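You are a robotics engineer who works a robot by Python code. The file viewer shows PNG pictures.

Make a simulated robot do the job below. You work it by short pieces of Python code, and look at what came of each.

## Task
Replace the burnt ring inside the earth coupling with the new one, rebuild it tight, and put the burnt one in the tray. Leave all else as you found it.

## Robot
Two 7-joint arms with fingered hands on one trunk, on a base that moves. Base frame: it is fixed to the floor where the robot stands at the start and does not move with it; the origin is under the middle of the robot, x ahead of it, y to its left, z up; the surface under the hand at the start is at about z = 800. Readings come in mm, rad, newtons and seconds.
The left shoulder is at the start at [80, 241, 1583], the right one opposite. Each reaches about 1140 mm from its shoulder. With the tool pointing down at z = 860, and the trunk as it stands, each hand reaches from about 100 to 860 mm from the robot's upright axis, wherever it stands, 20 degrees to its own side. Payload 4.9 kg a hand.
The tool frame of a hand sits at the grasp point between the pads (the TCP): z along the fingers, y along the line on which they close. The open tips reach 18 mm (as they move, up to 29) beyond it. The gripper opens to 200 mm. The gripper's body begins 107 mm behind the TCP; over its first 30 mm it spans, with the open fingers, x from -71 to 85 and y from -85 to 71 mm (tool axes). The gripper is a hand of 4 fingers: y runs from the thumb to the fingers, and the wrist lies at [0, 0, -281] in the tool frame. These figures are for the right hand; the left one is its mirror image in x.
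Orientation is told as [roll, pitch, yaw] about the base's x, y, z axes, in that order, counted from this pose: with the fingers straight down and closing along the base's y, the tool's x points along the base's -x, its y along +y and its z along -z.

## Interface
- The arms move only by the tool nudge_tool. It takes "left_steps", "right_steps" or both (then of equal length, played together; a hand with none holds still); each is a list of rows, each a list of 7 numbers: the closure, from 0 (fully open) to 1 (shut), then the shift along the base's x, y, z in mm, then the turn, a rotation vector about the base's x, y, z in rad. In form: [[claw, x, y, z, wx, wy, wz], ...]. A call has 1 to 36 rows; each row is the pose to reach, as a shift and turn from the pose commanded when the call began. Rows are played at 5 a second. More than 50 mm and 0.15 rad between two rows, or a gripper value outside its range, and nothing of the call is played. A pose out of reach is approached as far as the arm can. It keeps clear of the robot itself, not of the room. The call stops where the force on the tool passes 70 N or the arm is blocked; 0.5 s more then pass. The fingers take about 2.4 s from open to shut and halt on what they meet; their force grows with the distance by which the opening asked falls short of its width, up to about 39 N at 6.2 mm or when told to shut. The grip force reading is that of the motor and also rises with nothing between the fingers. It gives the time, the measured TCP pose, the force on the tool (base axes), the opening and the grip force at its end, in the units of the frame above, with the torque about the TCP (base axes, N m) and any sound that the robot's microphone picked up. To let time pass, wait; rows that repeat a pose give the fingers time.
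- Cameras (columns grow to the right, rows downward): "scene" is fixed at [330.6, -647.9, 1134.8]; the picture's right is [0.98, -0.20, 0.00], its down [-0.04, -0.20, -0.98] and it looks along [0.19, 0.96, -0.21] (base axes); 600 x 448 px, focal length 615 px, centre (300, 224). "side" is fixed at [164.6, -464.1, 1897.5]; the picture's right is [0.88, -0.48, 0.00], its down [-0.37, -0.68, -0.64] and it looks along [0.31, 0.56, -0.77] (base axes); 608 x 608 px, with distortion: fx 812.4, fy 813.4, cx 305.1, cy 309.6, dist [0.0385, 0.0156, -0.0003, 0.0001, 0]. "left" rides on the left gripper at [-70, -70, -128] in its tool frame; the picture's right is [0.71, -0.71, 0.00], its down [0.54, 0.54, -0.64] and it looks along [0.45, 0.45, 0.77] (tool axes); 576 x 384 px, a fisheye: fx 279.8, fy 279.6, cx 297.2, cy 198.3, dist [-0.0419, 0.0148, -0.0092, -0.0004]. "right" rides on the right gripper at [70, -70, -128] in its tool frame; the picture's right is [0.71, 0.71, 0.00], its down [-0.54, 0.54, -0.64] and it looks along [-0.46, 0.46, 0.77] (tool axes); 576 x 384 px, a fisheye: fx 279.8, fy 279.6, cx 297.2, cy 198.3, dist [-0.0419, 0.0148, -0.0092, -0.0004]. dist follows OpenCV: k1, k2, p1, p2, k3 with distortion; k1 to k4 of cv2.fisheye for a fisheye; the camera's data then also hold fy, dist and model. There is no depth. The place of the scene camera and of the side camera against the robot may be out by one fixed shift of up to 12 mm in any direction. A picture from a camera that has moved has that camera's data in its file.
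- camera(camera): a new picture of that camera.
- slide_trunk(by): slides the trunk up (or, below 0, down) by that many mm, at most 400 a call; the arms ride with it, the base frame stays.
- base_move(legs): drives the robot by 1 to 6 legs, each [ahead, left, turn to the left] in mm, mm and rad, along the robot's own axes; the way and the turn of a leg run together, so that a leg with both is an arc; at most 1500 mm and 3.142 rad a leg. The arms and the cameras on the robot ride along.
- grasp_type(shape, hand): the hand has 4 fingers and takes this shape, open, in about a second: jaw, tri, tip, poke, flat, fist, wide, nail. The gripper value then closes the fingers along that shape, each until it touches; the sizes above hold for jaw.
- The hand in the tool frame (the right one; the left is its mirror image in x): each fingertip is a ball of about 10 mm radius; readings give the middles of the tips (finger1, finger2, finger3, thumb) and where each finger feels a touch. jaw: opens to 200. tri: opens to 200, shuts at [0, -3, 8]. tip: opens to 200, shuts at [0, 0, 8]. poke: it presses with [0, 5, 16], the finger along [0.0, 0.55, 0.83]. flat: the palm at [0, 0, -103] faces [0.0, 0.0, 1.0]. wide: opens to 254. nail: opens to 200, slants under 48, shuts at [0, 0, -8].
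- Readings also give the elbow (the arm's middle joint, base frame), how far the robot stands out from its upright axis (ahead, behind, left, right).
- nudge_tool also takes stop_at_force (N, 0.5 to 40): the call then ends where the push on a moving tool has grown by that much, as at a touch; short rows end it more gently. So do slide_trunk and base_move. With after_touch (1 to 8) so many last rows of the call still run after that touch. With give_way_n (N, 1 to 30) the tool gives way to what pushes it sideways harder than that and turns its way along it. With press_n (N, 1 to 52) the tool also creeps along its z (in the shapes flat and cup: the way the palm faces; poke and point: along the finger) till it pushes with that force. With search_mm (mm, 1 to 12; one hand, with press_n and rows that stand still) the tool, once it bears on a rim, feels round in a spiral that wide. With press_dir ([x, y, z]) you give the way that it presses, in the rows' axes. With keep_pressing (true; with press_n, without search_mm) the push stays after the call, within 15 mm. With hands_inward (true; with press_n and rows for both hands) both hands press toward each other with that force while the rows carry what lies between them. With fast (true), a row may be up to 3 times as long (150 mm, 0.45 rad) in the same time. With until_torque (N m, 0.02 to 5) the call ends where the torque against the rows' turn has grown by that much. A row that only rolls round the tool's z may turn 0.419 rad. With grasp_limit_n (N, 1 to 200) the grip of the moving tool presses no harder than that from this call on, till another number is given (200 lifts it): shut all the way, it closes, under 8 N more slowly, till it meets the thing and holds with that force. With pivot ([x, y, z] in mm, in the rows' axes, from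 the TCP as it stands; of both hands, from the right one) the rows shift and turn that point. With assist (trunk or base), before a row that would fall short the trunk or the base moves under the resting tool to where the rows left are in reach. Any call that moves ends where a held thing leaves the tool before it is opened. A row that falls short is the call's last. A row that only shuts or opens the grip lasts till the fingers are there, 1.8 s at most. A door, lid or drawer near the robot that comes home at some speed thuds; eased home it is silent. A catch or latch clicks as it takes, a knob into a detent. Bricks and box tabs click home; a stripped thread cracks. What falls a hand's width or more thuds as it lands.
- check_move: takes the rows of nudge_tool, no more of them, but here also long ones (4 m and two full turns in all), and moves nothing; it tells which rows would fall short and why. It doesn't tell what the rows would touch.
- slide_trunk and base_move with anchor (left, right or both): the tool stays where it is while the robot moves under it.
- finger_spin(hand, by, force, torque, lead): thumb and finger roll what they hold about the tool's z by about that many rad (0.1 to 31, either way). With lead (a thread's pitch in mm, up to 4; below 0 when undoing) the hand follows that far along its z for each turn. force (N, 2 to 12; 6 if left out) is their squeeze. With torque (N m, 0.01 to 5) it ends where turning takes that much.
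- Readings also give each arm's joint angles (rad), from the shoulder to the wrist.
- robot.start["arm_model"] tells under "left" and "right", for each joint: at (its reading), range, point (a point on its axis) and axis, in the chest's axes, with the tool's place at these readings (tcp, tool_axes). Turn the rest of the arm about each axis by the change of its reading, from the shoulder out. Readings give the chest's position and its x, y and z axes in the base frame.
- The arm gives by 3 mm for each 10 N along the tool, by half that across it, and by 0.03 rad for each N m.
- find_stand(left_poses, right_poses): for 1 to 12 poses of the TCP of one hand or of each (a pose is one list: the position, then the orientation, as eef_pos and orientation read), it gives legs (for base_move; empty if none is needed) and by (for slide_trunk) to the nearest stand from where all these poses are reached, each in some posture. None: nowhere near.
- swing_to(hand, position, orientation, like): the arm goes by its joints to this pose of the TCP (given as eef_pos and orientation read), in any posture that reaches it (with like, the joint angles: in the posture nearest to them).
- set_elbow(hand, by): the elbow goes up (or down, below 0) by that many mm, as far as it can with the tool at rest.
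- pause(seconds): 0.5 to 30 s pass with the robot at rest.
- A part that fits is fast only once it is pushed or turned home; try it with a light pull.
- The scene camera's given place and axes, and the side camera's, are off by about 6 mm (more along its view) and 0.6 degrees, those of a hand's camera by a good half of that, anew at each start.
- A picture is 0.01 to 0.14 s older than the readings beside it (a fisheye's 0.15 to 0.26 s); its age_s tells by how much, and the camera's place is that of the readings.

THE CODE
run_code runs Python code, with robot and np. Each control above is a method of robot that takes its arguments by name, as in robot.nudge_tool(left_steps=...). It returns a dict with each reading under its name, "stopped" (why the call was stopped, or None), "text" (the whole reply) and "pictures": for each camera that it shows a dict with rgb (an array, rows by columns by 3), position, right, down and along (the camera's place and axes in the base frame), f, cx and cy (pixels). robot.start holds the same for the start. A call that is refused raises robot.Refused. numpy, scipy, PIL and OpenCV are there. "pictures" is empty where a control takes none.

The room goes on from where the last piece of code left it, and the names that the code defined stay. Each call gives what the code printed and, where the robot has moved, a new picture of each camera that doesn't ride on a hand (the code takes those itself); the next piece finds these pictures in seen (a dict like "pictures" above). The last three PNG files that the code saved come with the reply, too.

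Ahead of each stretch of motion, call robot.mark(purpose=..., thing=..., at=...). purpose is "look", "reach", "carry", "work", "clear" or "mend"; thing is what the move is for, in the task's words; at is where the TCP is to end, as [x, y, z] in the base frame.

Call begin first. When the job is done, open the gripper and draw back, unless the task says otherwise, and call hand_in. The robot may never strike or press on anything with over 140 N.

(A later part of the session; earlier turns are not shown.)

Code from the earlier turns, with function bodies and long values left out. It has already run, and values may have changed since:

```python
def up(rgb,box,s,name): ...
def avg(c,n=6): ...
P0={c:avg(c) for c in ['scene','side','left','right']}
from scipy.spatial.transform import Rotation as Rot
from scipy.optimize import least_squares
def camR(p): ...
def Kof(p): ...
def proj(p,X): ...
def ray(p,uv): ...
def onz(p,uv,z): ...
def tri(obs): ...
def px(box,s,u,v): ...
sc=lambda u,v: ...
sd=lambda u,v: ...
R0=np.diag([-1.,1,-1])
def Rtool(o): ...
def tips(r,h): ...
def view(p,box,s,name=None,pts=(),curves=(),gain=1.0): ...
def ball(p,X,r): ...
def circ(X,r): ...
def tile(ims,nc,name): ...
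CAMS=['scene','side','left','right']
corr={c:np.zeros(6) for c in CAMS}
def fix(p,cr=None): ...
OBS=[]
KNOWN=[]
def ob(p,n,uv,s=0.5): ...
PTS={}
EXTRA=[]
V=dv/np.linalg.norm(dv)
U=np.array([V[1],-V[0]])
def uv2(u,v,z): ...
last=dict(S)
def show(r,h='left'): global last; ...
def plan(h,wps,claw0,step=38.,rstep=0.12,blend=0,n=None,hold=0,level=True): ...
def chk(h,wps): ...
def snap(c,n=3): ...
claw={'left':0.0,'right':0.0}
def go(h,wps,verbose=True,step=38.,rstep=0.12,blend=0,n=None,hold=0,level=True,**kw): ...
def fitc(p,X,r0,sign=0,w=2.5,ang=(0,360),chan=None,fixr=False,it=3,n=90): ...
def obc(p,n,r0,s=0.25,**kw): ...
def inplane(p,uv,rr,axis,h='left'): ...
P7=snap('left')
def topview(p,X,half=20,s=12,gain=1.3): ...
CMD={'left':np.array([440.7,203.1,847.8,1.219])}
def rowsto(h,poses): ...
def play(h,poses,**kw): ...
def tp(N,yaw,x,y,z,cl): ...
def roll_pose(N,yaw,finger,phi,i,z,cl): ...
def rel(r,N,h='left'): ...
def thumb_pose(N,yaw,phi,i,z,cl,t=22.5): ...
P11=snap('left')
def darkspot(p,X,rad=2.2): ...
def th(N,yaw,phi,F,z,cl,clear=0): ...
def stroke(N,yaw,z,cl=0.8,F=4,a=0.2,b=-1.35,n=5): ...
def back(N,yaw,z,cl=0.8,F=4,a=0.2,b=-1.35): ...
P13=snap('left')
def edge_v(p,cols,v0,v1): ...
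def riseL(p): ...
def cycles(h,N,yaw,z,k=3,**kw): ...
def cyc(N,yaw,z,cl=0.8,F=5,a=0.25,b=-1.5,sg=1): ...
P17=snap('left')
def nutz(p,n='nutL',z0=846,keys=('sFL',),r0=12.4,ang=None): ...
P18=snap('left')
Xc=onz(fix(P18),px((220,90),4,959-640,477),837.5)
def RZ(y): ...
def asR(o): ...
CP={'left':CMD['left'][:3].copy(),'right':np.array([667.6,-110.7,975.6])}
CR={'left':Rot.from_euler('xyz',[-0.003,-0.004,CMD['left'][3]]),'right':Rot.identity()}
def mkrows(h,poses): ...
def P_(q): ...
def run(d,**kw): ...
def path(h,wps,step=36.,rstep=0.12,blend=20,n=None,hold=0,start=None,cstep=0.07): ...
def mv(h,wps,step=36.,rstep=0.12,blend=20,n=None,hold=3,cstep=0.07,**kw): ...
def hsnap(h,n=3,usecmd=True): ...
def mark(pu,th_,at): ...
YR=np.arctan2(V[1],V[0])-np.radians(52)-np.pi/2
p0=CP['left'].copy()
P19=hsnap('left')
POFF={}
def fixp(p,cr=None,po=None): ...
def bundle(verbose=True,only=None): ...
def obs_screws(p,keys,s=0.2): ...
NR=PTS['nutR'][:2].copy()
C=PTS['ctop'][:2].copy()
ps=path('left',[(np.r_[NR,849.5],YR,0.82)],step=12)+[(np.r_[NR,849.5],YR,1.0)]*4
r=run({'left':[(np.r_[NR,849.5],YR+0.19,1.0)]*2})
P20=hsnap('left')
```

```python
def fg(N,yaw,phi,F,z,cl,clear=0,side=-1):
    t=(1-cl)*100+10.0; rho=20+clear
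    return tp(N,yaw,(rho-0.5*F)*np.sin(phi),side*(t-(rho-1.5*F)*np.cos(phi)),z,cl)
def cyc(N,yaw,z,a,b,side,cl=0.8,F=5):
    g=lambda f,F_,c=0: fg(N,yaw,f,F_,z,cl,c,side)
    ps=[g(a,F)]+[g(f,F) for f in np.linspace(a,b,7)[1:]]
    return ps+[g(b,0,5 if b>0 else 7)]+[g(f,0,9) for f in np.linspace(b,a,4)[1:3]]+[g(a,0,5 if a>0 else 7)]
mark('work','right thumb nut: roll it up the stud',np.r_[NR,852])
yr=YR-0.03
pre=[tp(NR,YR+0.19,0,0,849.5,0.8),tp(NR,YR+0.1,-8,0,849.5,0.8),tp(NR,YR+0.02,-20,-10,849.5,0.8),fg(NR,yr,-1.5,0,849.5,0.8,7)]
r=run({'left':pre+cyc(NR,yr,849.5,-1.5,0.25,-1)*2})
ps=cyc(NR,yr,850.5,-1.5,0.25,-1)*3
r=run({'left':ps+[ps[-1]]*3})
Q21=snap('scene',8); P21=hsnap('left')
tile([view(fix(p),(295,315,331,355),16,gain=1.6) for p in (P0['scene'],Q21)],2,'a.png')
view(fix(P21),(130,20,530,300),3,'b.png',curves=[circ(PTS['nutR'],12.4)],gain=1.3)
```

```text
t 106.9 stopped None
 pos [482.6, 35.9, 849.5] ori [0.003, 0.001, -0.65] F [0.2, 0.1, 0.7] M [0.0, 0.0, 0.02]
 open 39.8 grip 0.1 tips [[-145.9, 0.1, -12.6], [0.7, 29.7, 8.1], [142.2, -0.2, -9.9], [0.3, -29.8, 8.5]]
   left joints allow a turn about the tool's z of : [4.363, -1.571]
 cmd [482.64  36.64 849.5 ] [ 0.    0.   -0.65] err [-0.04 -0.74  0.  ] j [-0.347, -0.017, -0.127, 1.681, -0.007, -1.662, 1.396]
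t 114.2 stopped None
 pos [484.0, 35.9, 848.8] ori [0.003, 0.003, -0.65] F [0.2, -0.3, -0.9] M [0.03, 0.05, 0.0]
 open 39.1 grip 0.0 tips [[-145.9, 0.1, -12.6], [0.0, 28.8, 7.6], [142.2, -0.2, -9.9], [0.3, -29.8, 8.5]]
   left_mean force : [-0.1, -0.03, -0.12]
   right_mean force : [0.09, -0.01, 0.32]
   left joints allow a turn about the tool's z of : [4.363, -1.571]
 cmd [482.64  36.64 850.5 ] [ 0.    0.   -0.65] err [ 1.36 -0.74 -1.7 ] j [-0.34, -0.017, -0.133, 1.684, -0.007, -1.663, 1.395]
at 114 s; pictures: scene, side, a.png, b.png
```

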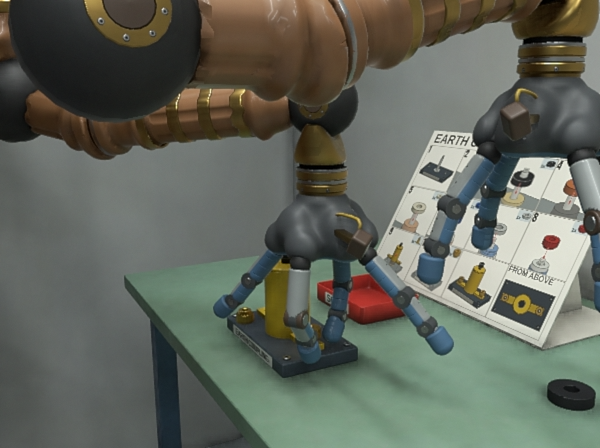

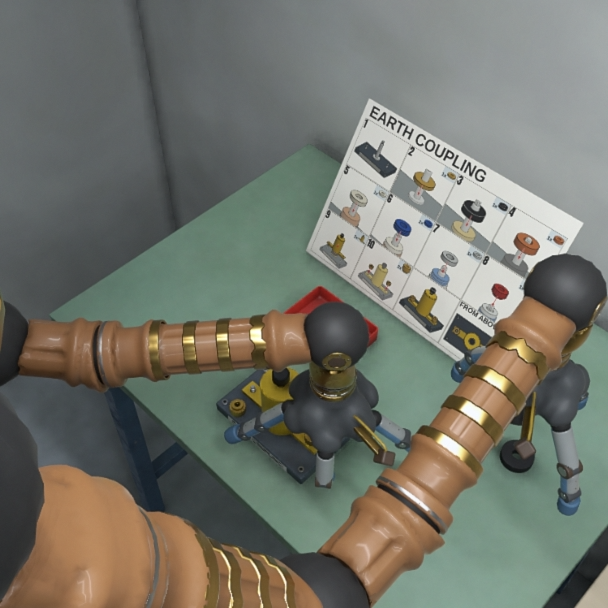

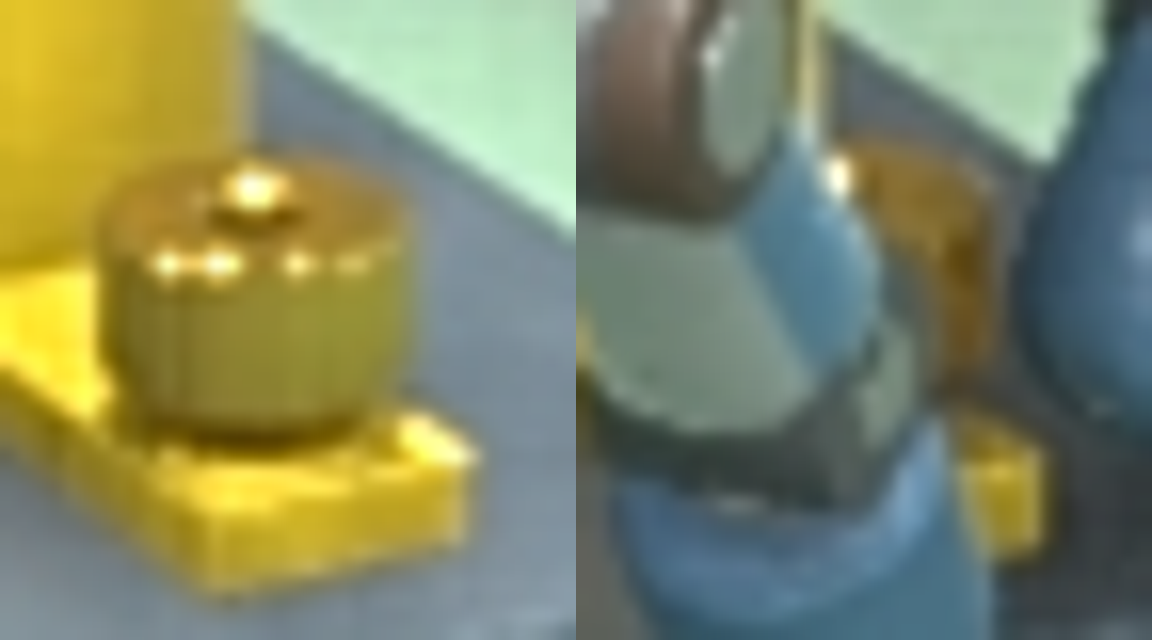

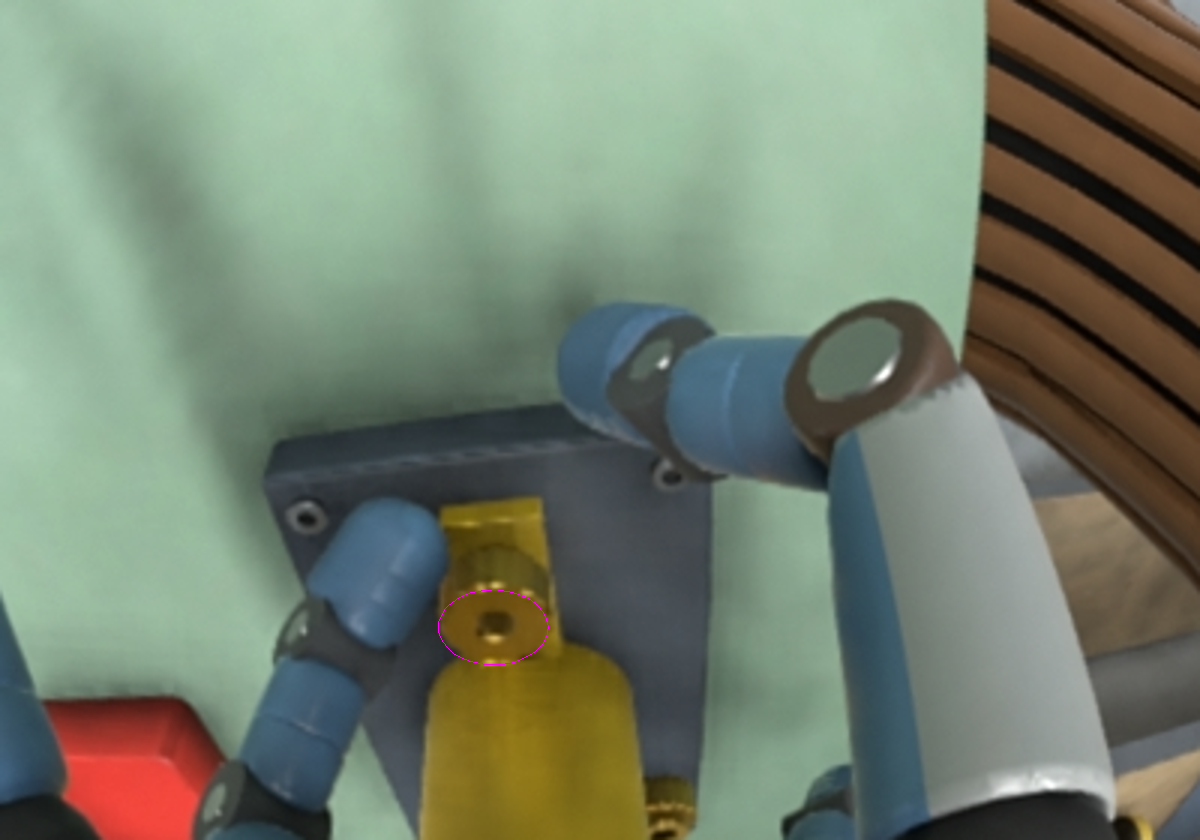

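```python
def edgeR(p,cols=(313,314,315,316),v0=319,v1=330):
    im=p['rgb'].astype(float); q=(im[...,0]-im[...,2])/(im[...,0]+im[...,2]+1); out=[]
    for c in cols:
        s=q[v0:v1,c]; lo=s.min(); hi=np.sort(s)[-2]; t=(hi+lo)/2; j0=np.argmin(s); j=j0+np.argmax(s[j0:]>t); out.append(v0+j-1+(t-s[j-1])/(s[j]-s[j-1]))
    return np.array(out)
eR0=edgeR(P0['scene'])
def riseR(p): d=(eR0-edgeR(p))/0.715; print('riseR',d,d.mean().round(2)); return d.mean()
riseR(Q21)
r=run({'left':cyc(NR,yr,851,-1.5,0.25,-1)*3})
ps=cyc(NR,yr,852,-1.5,0.25,-1)*3
r=run({'left':ps+[ps[-1]]*3})
Q22=snap('scene',8); P22=hsnap('left'); riseR(Q22)
tile([view(fix(p),(295,315,331,355),12,gain=1.6) for p in (P0['scene'],Q21,Q22)],3,'a.png')
tile([view(fix(p),(265,175,325,255),9,gain=1.5) for p in (P21,P22)],2,'b.png')
# capsule model of the hand, to find the widest free window for pinch strokes
def caps(t,idle):
    out=[]
    pip=(59+(t-18.5)*0.84,-45); dip=(38.5+(t-18.5)*0.97,-9); 
    for s in (1,-1):
        P=[np.array([0,s*a,b]) for a,b in [(57,-106),pip,dip,(t,8)]]
        out+=[(P[0],P[1],11),(P[1],P[1],13),(P[1],P[2],10),(P[2],P[3],11.5)]
        out+=[(np.array([s*57,0,-106.]),np.array([s*idle[0],0,idle[1]]),11.5)]
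    return out
def cloud(t,idle,h='left'):
    pts=[];rad=[]
    for a,b,r in caps(t,idle):
        for f in np.linspace(0,1,14): pts.append(a+f*(b-a)); rad.append(r)
    for a in np.linspace(0,2*np.pi,24,endpoint=False):
        for rr in (25,52): pts.append(np.array([rr*np.cos(a),rr*np.sin(a),-113])); rad.append(10)
    pts.append(np.array([-70 if h=='left' else 70,-70,-132.])); rad.append(17)
    return np.array(pts),np.array(rad)
def dcyl(P,c,r,z0,z1):
    a=np.hypot(P[:,0]-c[0],P[:,1]-c[1])-r; b=np.maximum(z0-P[:,2],P[:,2]-z1)
    return np.where((a<0)&(b<0),np.maximum(a,b),np.hypot(np.maximum(a,0),np.maximum(b,0)))
def dbox(P,hu,hv,z1):
    q=np.c_[np.abs((P[:,:2]-C)@U)-hu,np.abs((P[:,:2]-C)@V)-hv,P[:,2]-z1]
    return np.linalg.norm(np.maximum(q,0),axis=1)+np.minimum(q.max(1),0)
def clearance(tcp,o,cfgs=((28.4,(145,-13)),(18.5,(116,6)))):
    Rt=asR(o).as_matrix()@R0; out=[]
    for t,idle in cfgs:
        P,rad=cloud(t,idle); P=tcp+P@Rt.T
        out.append([(d-rad).min() for d in (dcyl(P,C,30.5,820,914.5),dcyl(P,C,12,914,940.5),dbox(P,11.5,80,827.3),dbox(P,54,94,820),P[:,2]-801)])
    return np.min(out,0)
def tilted(N,zc,ymid,tilt,dth):
    away=(N-C)/np.linalg.norm(N-C); ax=np.array([-away[1],away[0],0])
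    o=RZ(dth)*Rot.from_rotvec(ax*tilt)*RZ(ymid)
    return np.r_[N,zc]-o.as_matrix()@R0@np.array([0,0,8.]),o
ymR=np.arctan2(V[1],V[0])-np.radians(45)-np.pi/2
for tl in (0,8,12,16,20):
    ok=[d for d in np.arange(-40,41,1) if clearance(*tilted(NR,843.5,ymR,np.radians(tl),np.radians(d)))[:2].min()>1.0]
    print(tl,(min(ok),max(ok)) if ok else None,clearance(*tilted(NR,843.5,ymR,np.radians(tl),np.radians(min(ok)))),clearance(*tilted(NR,843.5,ymR,np.radians(tl),np.radians(max(ok)))))
```

```text
riseR [1.67 1.72 1.51 1.45] 1.59
t 121.3 stopped None
 pos [481.5, 34.9, 850.8] ori [0.006, 0.003, -0.648] F [-0.1, -0.6, -0.2] M [0.02, -0.01, 0.04]
 open 39.1 grip 0.2 tips [[-145.9, 0.1, -12.6], [-0.4, 30.4, 7.6], [142.2, -0.2, -9.9], [0.3, -29.8, 8.5]]
   left joints allow a turn about the tool's z of : [4.363, -1.571]
 cmd [482.64  36.64 851.  ] [ 0.    0.   -0.65] err [-1.14 -1.74 -0.2 ] j [-0.337, -0.017, -0.14, 1.686, -0.009, -1.665, 1.398]
t 128.5 stopped None
 pos [483.3, 36.2, 851.6] ori [0.003, 0.001, -0.649] F [-0.9, 0.2, 0.5] M [-0.02, 0.0, -0.03]
 open 39.0 grip 0.1 tips [[-145.9, 0.1, -12.6], [-0.4, 29.3, 8.4], [142.2, -0.2, -9.9], [0.3, -29.8, 8.5]]
   left_mean force : [-0.2, -0.3, -0.32]
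   right_mean force : [-0.02, 0.09, -0.59]
   left joints allow a turn about the tool's z of : [4.363, -1.571]
 cmd [482.64  36.64 852.  ] [ 0.    0.   -0.65] err [ 0.66 -0.44 -0.4 ] j [-0.33, -0.017, -0.143, 1.688, -0.007, -1.667, 1.396]
riseR [2.97 2.74 2.69 2.62] 2.76
0 (np.int64(-12), np.int64(3)) [ 1.68 14.15  5.13 12.   31.  ] [ 1.69 14.15  4.71 12.   31.  ]
8 (np.int64(-16), np.int64(6)) [ 1.72 18.11  3.69  9.19 21.61] [ 1.77 24.1   2.89  9.19 21.61]
12 (np.int64(-18), np.int64(8)) [ 1.44 19.25  2.93  7.81 15.97] [ 1.46 24.51  1.99  7.81 15.97]
16 (np.int64(-20), np.int64(10)) [ 1.79 19.89  2.17  6.44 10.41] [ 1.37 24.96  1.12  6.44 10.41]
20 (np.int64(-22), np.int64(12)) [ 1.66 20.13  1.44  5.1   4.94] [ 1.5  26.04  0.26  5.1   4.94]
at 129 s; pictures: scene, side, a.png, b.png
```

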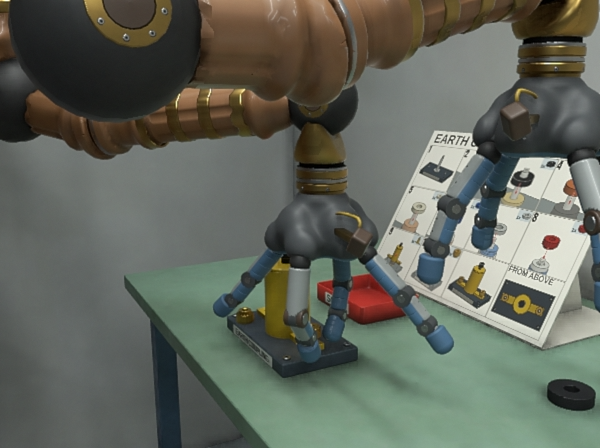

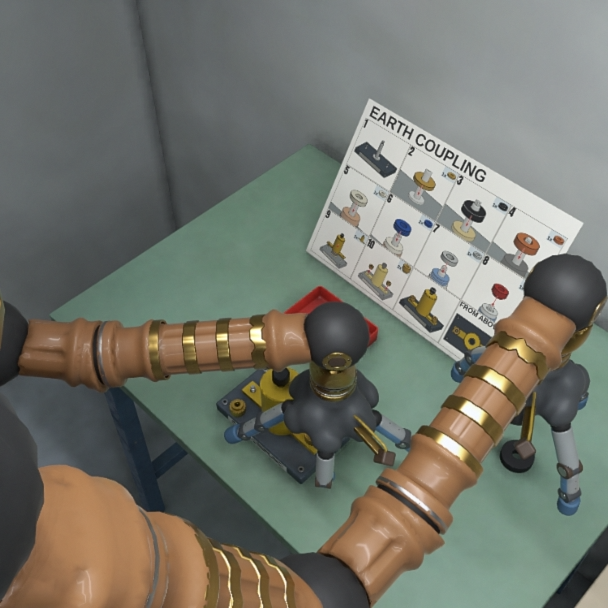

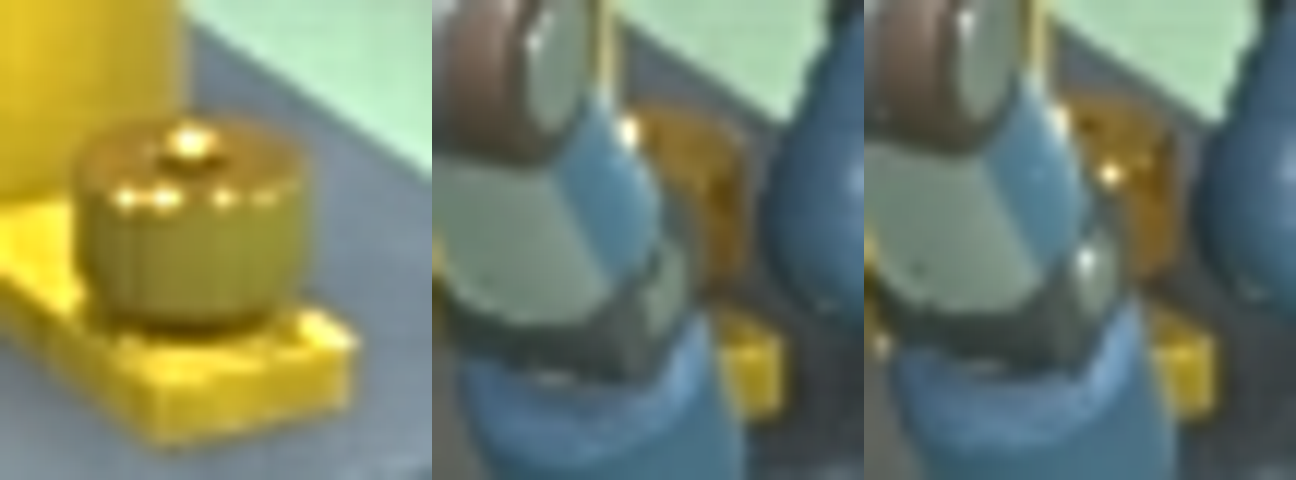

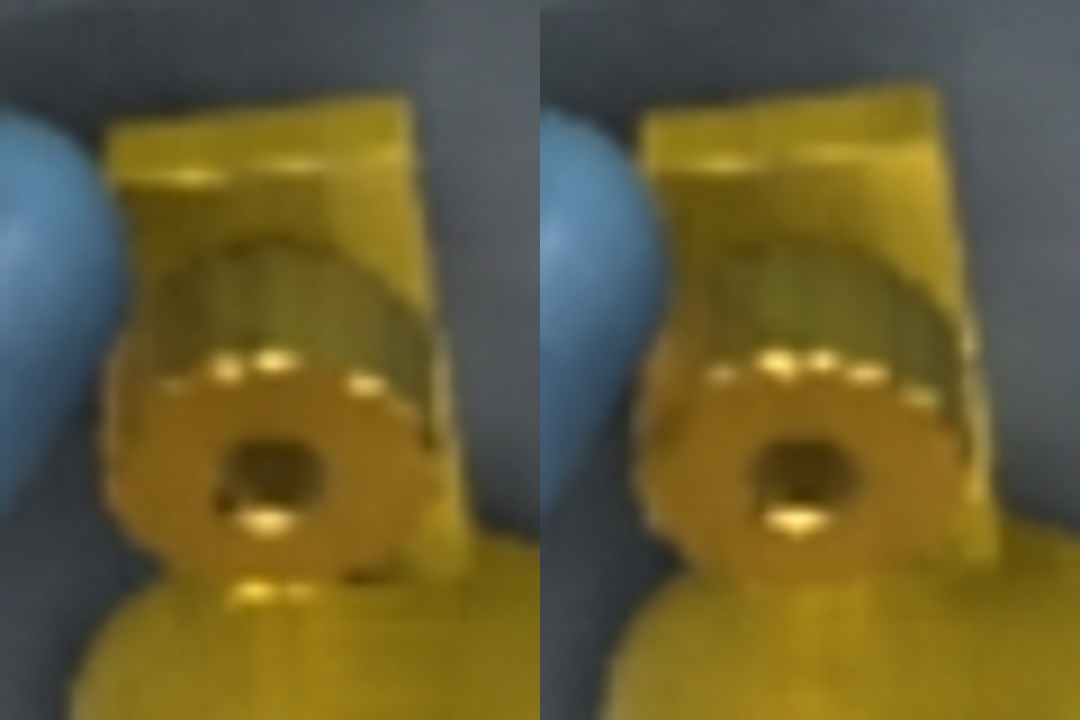

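```python
r=run({'left':cyc(NR,yr,852,-1.5,0.25,-1)*2})
ps=cyc(NR,yr,852.5,-1.5,0.25,-1)*2
r=run({'left':ps+[ps[-1]]*3})
Q23=snap('scene',8); P23=hsnap('left'); riseR(Q23)
tile([view(fix(p),(265,175,325,255),9,gain=1.5) for p in (P22,P23)],2,'b.png')
F=fixp(P18); d,_=darkspot(P18,PTS['sFL']); N_=PTS['nutL'][:2]+d
view(fix(P18),(280,135,320,175),20,'a.png',gain=1.4,curves=[circ(np.r_[N_,z],3.5) for z in (827.3,833.3)])
```

```text
t 133.4 stopped None
 pos [483.2, 35.3, 850.6] ori [0.005, 0.001, -0.649] F [0.7, 0.2, 0.0] M [0.02, 0.0, 0.01]
 open 39.5 grip 0.1 tips [[-145.9, 0.1, -12.6], [-0.4, 29.3, 8.4], [142.2, -0.2, -9.9], [0.3, -29.8, 8.5]]
   left joints allow a turn about the tool's z of : [4.363, -1.571]
 cmd [482.64  36.64 852.  ] [ 0.    0.   -0.65] err [ 0.56 -1.34 -1.4 ] j [-0.328, -0.017, -0.148, 1.684, -0.009, -1.665, 1.396]
t 138.4 stopped None
 pos [481.9, 36.6, 851.8] ori [0.003, 0.001, -0.649] F [0.2, 1.0, 0.5] M [-0.03, 0.0, -0.02]
 open 39.6 grip 0.0 tips [[-145.9, 0.1, -12.6], [0.0, 30.0, 8.0], [146.0, -0.1, -12.6], [0.3, -29.8, 8.5]]
   left_mean force : [0.02, -0.27, -0.25]
   right_mean force : [0.07, -0.51, 0.16]
   left joints allow a turn about the tool's z of : [4.363, -1.571]
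 cmd [482.64  36.64 852.5 ] [ 0.    0.   -0.65] err [-0.74 -0.04 -0.7 ] j [-0.325, -0.019, -0.15, 1.689, -0.007, -1.667, 1.396]
riseR [3.89 3.76 3.4  3.33] 3.59
at 138 s; pictures: scene, side, b.png, a.png
```

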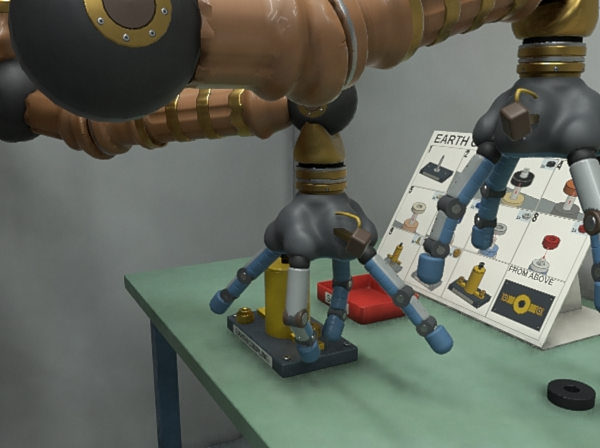

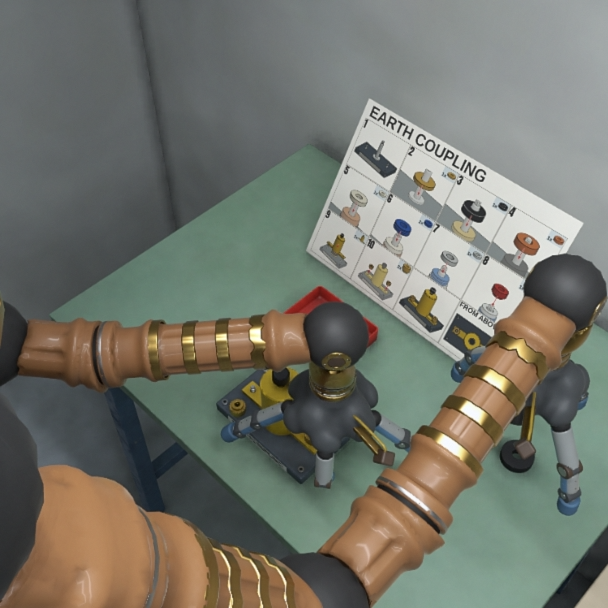

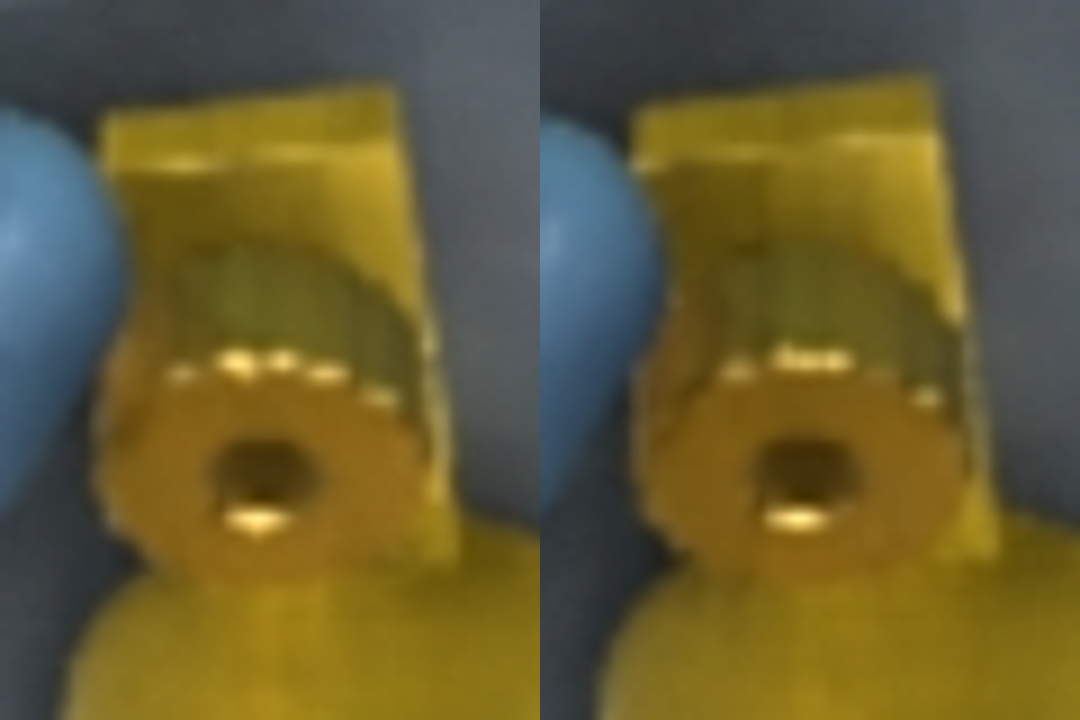

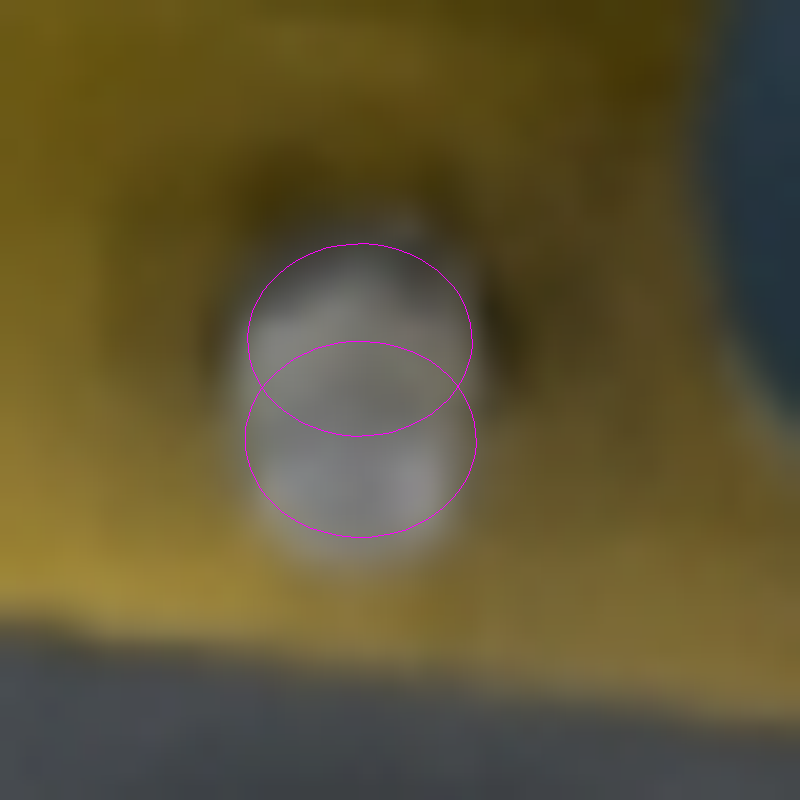

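```python
TL=np.radians(12)
def tz(N,zc,ym,d,cl,tl=TL):
    p,o=tilted(N,zc,ym,tl,np.radians(d)); return (p,o,cl)
def quiet(d,**kw):
    import io,contextlib
    with contextlib.redirect_stdout(io.StringIO()): r=run(d,**kw)
    return r
def brief(r,h='left'):
    ex={k:r[k] for k in r if 'sound' in k or 'heard' in k}
    print('t',r['t'],r['stopped'],'pos',r[h+'_eef_pos'],'Fm',r.get(h+'_mean force'),'F',r[h+'_contact_force'],'M',r[h+'_moment'],'op',r[h+'_opening'],'touch',r.get(h+'_touch'),ex)
mark('work','right thumb nut: undo the last turn and lift it off',np.r_[NR,854])
a0,a1=-17,7
p,o,_=tz(NR,842,ymR,a0,0.8)
ps=path('left',[tp(NR,yr,-19,-9,852,0.8),(tz(NR,843,ymR,-12,0.8,np.radians(6))[0]+np.array([5,-5,0]),tz(NR,843,ymR,-12,0.8,np.radians(6))[1],0.8),(p,o,0.8)],step=14,blend=5)
def ustroke(): return [tz(NR,842,ymR,a0,1.0)]+[tz(NR,842+3.5*f,ymR,a0+(a1-a0)*f,1.0) for f in (0.33,0.67,1,1,1)]
def uback(): return [tz(NR,845.5,ymR,a1,0.82)]+[tz(NR,842+3.5*f,ymR,a0+(a1-a0)*f,0.82) for f in (0.67,0.33,0)]
r=run({'left':ps+ustroke()},grasp_limit_n=7)
P24=hsnap('left')
view(fix(P24),(130,20,530,300),3,'b.png',curves=[circ(PTS['nutR']+[0,0,3.5],12.4)],gain=1.3)
```

```text
t 142.3 stopped None
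 pos [479.0, 73.5, 853.2] ori [0.149, 0.151, -0.365] F [0.9, 0.6, -1.2] M [0.03, 0.03, 0.0]
 open 21.6 grip 6.4 tips [[-116.8, -0.2, 6.7], [-0.6, 20.1, 7.1], [117.1, -0.3, 6.1], [-0.1, -19.8, 8.4]]
   left_mean force : [0.18, 0.32, -0.92]
   left_touch : [None, [-0.2, 13.2, 6.6], None, [-0.5, -11.9, 9.5]]
   right_mean force : [-0.04, 0.35, -0.22]
   left joints allow a turn about the tool's z of : [4.538, -1.222]
 cmd [478.76  73.76 853.33] [ 0.15  0.15 -0.36] err [ 0.24 -0.26 -0.13] j [-0.339, 0.04, -0.155, 1.611, -0.129, -1.813, 1.665]
at 142 s; pictures: scene, side, b.png
```

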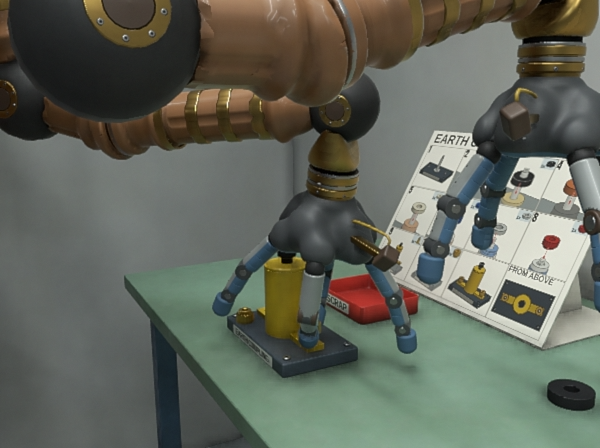

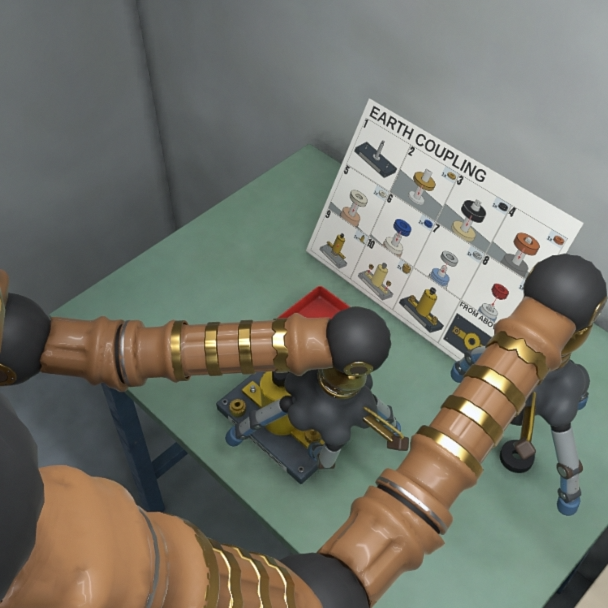

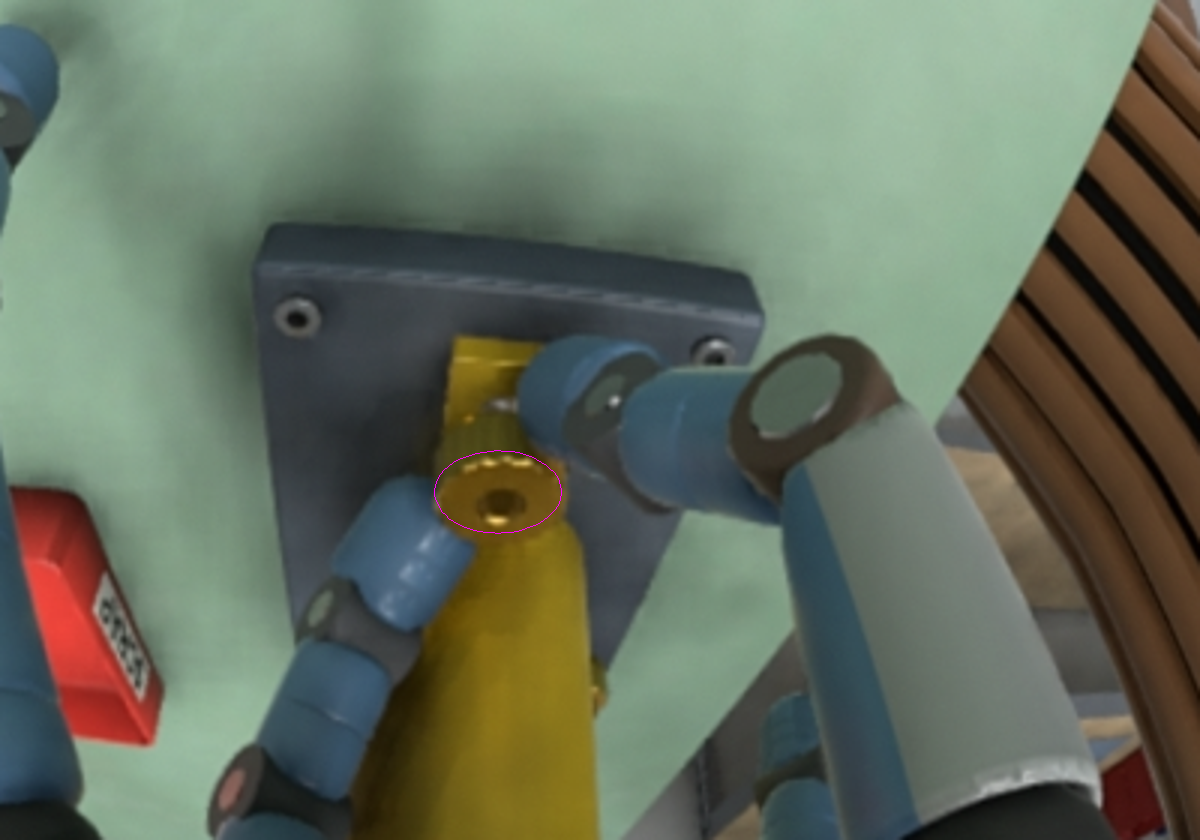

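```python
r=run({'left':[tz(NR,845.5+d,ymR,a1-d*0.5,1.0) for d in (3,7,12,16,16,16)]},stop_at_force=4)
P25=hsnap('left'); Q25=snap('scene',4)
view(fix(P25),(200,80,400,260),5,'b.png',gain=1.3)
view(fix(Q25),(270,280,350,370),10,'a.png',gain=1.4)
```

```text
t 143.7 stopped None
 pos [479.2, 72.3, 868.8] ori [0.148, 0.148, -0.508] F [-0.7, 0.6, -0.3] M [-0.02, -0.01, -0.04]
 open 21.6 grip 7.3 tips [[-116.2, -0.3, 6.5], [-0.6, 20.1, 7.1], [115.6, -0.3, 5.4], [-0.1, -19.8, 8.4]]
   left_mean force : [0.29, 0.05, -0.58]
   left_touch : [None, [0.2, 12.9, 6.6], None, [-0.1, -11.3, 8.6]]
   right_mean force : [0.01, 0.37, 0.24]
   left joints allow a turn about the tool's z of : [4.538, -1.396]
 cmd [478.54  73.69 869.33] [ 0.15  0.15 -0.5 ] err [ 0.66 -1.39 -0.53] j [-0.34, 0.024, -0.164, 1.667, -0.152, -1.833, 1.525]
at 144 s; pictures: scene, side, b.png, a.png
```

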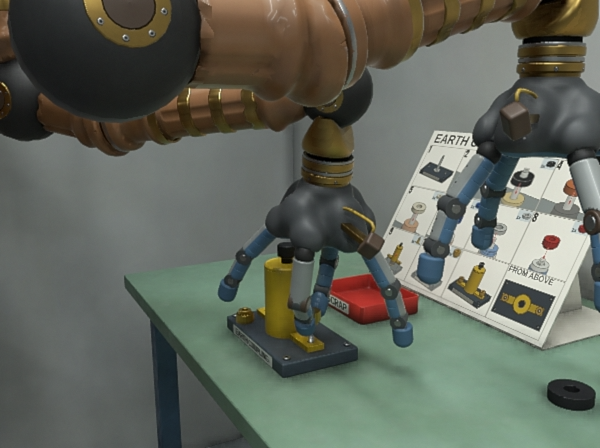

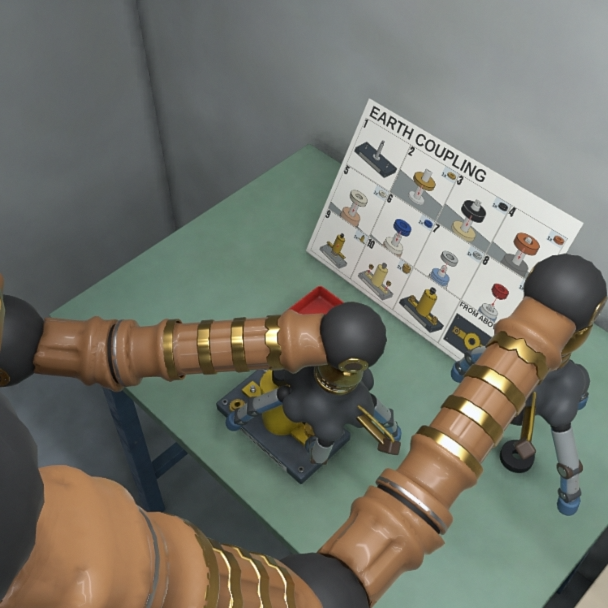

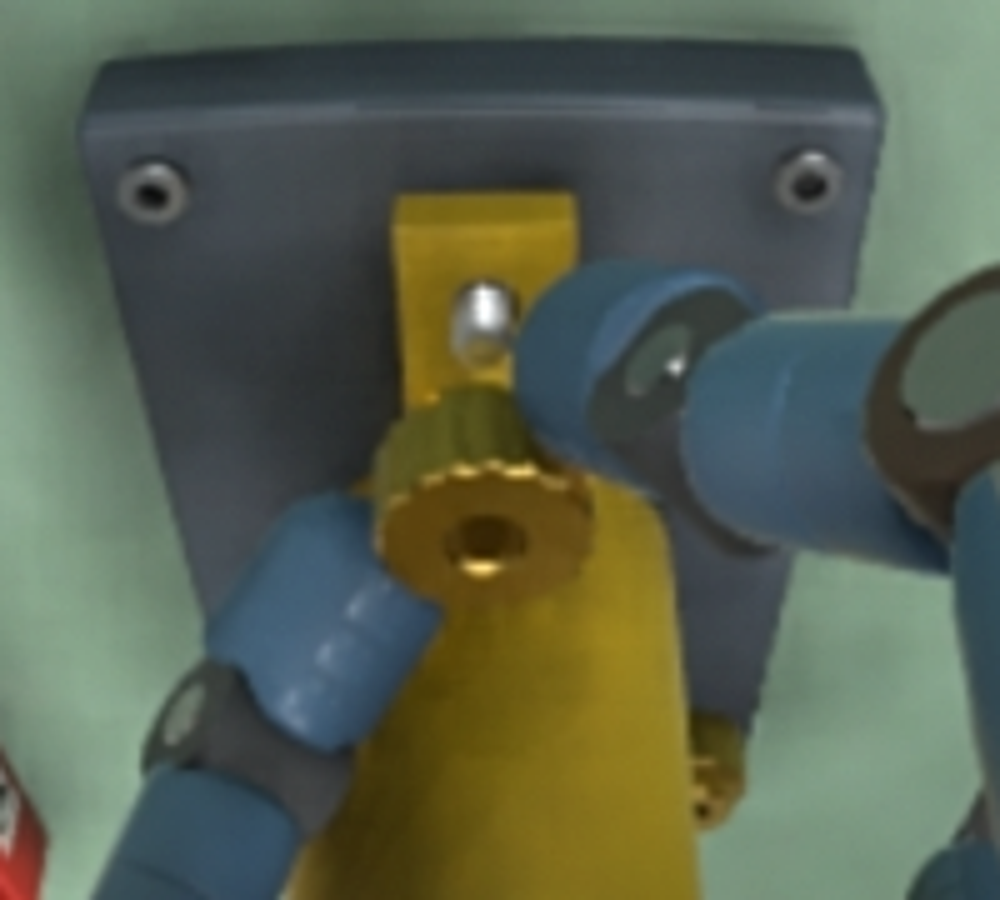

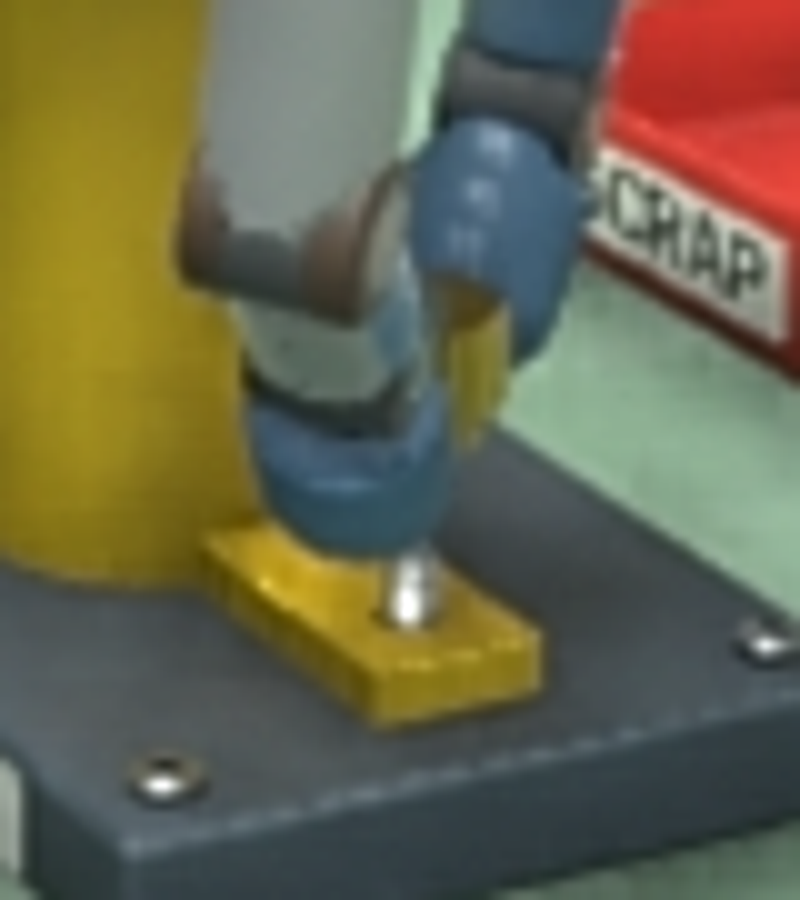

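```python
Y0=np.arctan2(U[1],U[0])
spotR=uv2(-70,185,0)[:2]
mark('carry','right thumb nut: set it aside on the table',np.r_[spotR,820])
p0=CP['left'].copy()
r=mv('left',[(np.r_[p0[:2]-V*6,975],Rot.from_euler('xyz',[0.05,0.05,-0.45]),1.0),(np.r_[spotR,975],Y0,1.0),(np.r_[spotR,832],Y0,1.0)],blend=25,hold=0)
r=run({'left':[(np.r_[spotR,z],Y0,1.0) for z in np.arange(829,813,-2.0)]},stop_at_force=2.5)
P26=hsnap('left')
view(fix(P26),(200,80,400,260),5,'b.png',gain=1.3)
```

```text
17 rows
t 147.6 stopped None
 pos [339.6, 297.1, 831.4] ori [0.004, -0.004, 0.285] F [-0.2, -0.1, -1.0] M [0.02, -0.04, 0.01]
 open 20.9 grip 6.7 tips [[-116.2, -0.3, 6.5], [-0.4, 21.0, 7.3], [115.6, -0.3, 5.4], [-0.3, -18.2, 7.8]]
   left_touch : [None, [0.2, 14.0, 7.6], None, [0.3, -11.4, 9.2]]
   left joints allow a turn about the tool's z of : [6.109, -1.222]
 cmd [339.37 296.14 832.  ] [0.   0.   0.29] err [ 0.23  0.96 -0.6 ] j [-0.093, -0.447, 0.176, 1.995, 0.072, -1.55, 1.787]
t 149.6 stopped stopped in row 8 (left hand): the force on the tool changed by as much as was asked; the commanded pose now lies on the row's line, as far along as the tool got
 pos [338.6, 295.7, 819.6] ori [0.003, -0.004, 0.285] F [0.1, -0.4, -1.2] M [-0.01, 0.02, 0.0]
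 open 21.1 grip 6.8 tips [[-116.2, -0.3, 6.5], [-0.4, 21.0, 7.3], [115.6, -0.3, 5.4], [-0.3, -18.2, 7.8]]
   left_touch : [None, [0.3, 14.6, 7.0], None, [-0.3, -11.3, 9.2]]
   left joints allow a turn about the tool's z of : [6.109, -1.047]
   stopped in row 8 (left hand) : the force on the tool changed by as much as was asked; the commanded pose now lies on the row's line, as far along as the tool got
 cmd [339.37 296.14 819.6 ] [0.   0.   0.29] err [-0.77 -0.44  0.  ] j [-0.091, -0.443, 0.173, 1.962, 0.07, -1.518, 1.785]
at 150 s; pictures: scene, side, b.png
```

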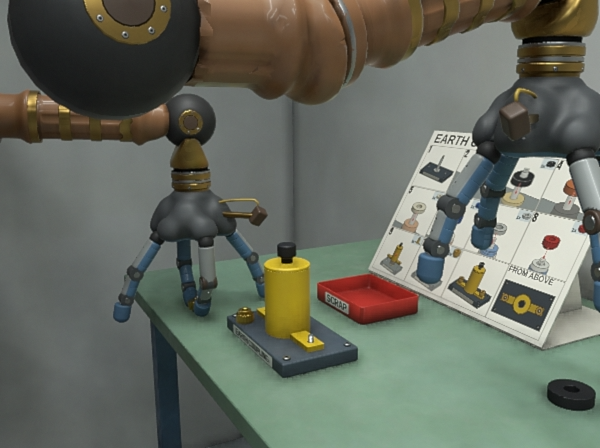

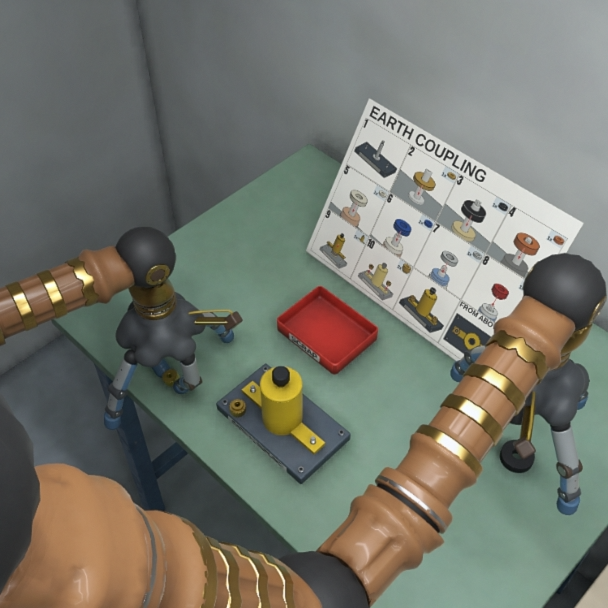

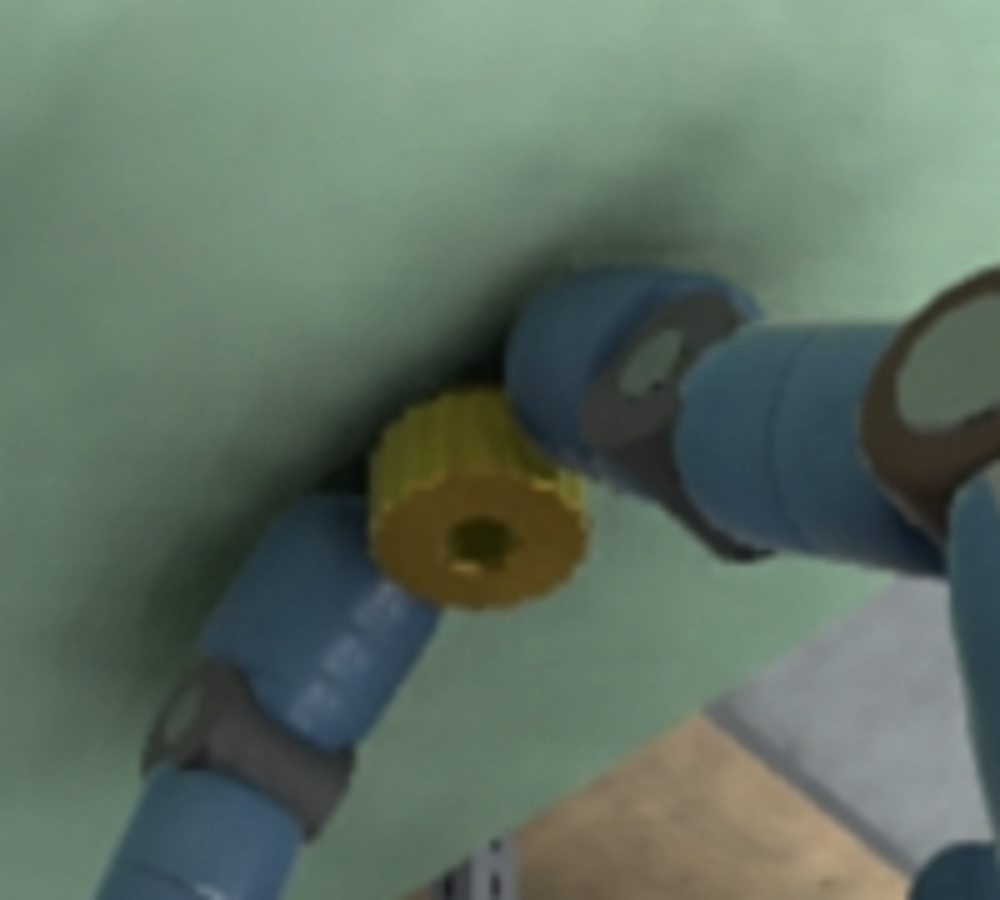

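```python
mark('clear','right thumb nut',np.r_[spotR,900])
r=quiet({'left':[(np.r_[spotR,819.2],Y0,1.0),(np.r_[spotR,819.2],Y0,0.8)]})
mark('reach','knob of the cover',np.r_[C,940])
r=mv('left',[(np.r_[spotR,900],Y0,0.8),(np.r_[spotR-V*40,975],Y0,0.78),(np.r_[C,975],Y0,0.78),(np.r_[C,962],Y0,0.78)],blend=20)
P27=hsnap('left'); S27=snap('side',3)
view(fix(P27),(130,20,530,300),3,'b.png',curves=[circ(PTS['knob'],12),circ(PTS['ctop'],30.5)],pts=[PTS[k] for k in ['sNR','sFL','sFR','sNL']],gain=1.3)
view(fix(S27),(140,345,260,440),8,'a.png',gain=1.3)
print(robot.check_move(left_steps=mkrows('left',[(np.r_[C,1055],Y0,1),(uv2(110,320,1040),Y0,1),(uv2(110,320,915),Y0,1)]))['text'])
```

```text
15 rows
t 154.4 stopped None
 pos [459.2, 136.8, 961.2] ori [0.004, -0.004, 0.285] F [0.0, -0.3, 0.5] M [0.02, 0.02, 0.0]
 open 43.0 grip 0.0 tips [[-146.7, 0.0, -12.9], [0.0, 31.3, 7.9], [146.3, -0.1, -13.4], [-0.5, -30.5, 7.5]]
   left_mean force : [0.18, -0.19, -0.14]
   right_mean force : [-0.04, -0.11, 0.07]
   left joints allow a turn about the tool's z of : [5.061, -0.873]
 cmd [459.38 138.91 962.  ] [0.   0.   0.29] err [-0.18 -2.11 -0.8 ] j [-0.187, -0.117, -0.079, 2.054, -0.016, -1.934, 2.114]
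left hand would fall short: row 2, 3 (row 2: joint 1, 6 at its end (1 is at the shoulder); short by 147.0 mm and 0.017 rad; another posture of the arm reaches the last pose; with assist the robot looks for a place from which the rows are in reach)
left fingertips at the last pose, as now bent (base frame): [[613.0, 518.0, 928.0], [464.0, 506.0, 907.0], [333.0, 435.0, 927.0], [482.0, 447.0, 907.0]]
at 154 s; pictures: scene, side, b.png, a.png
```

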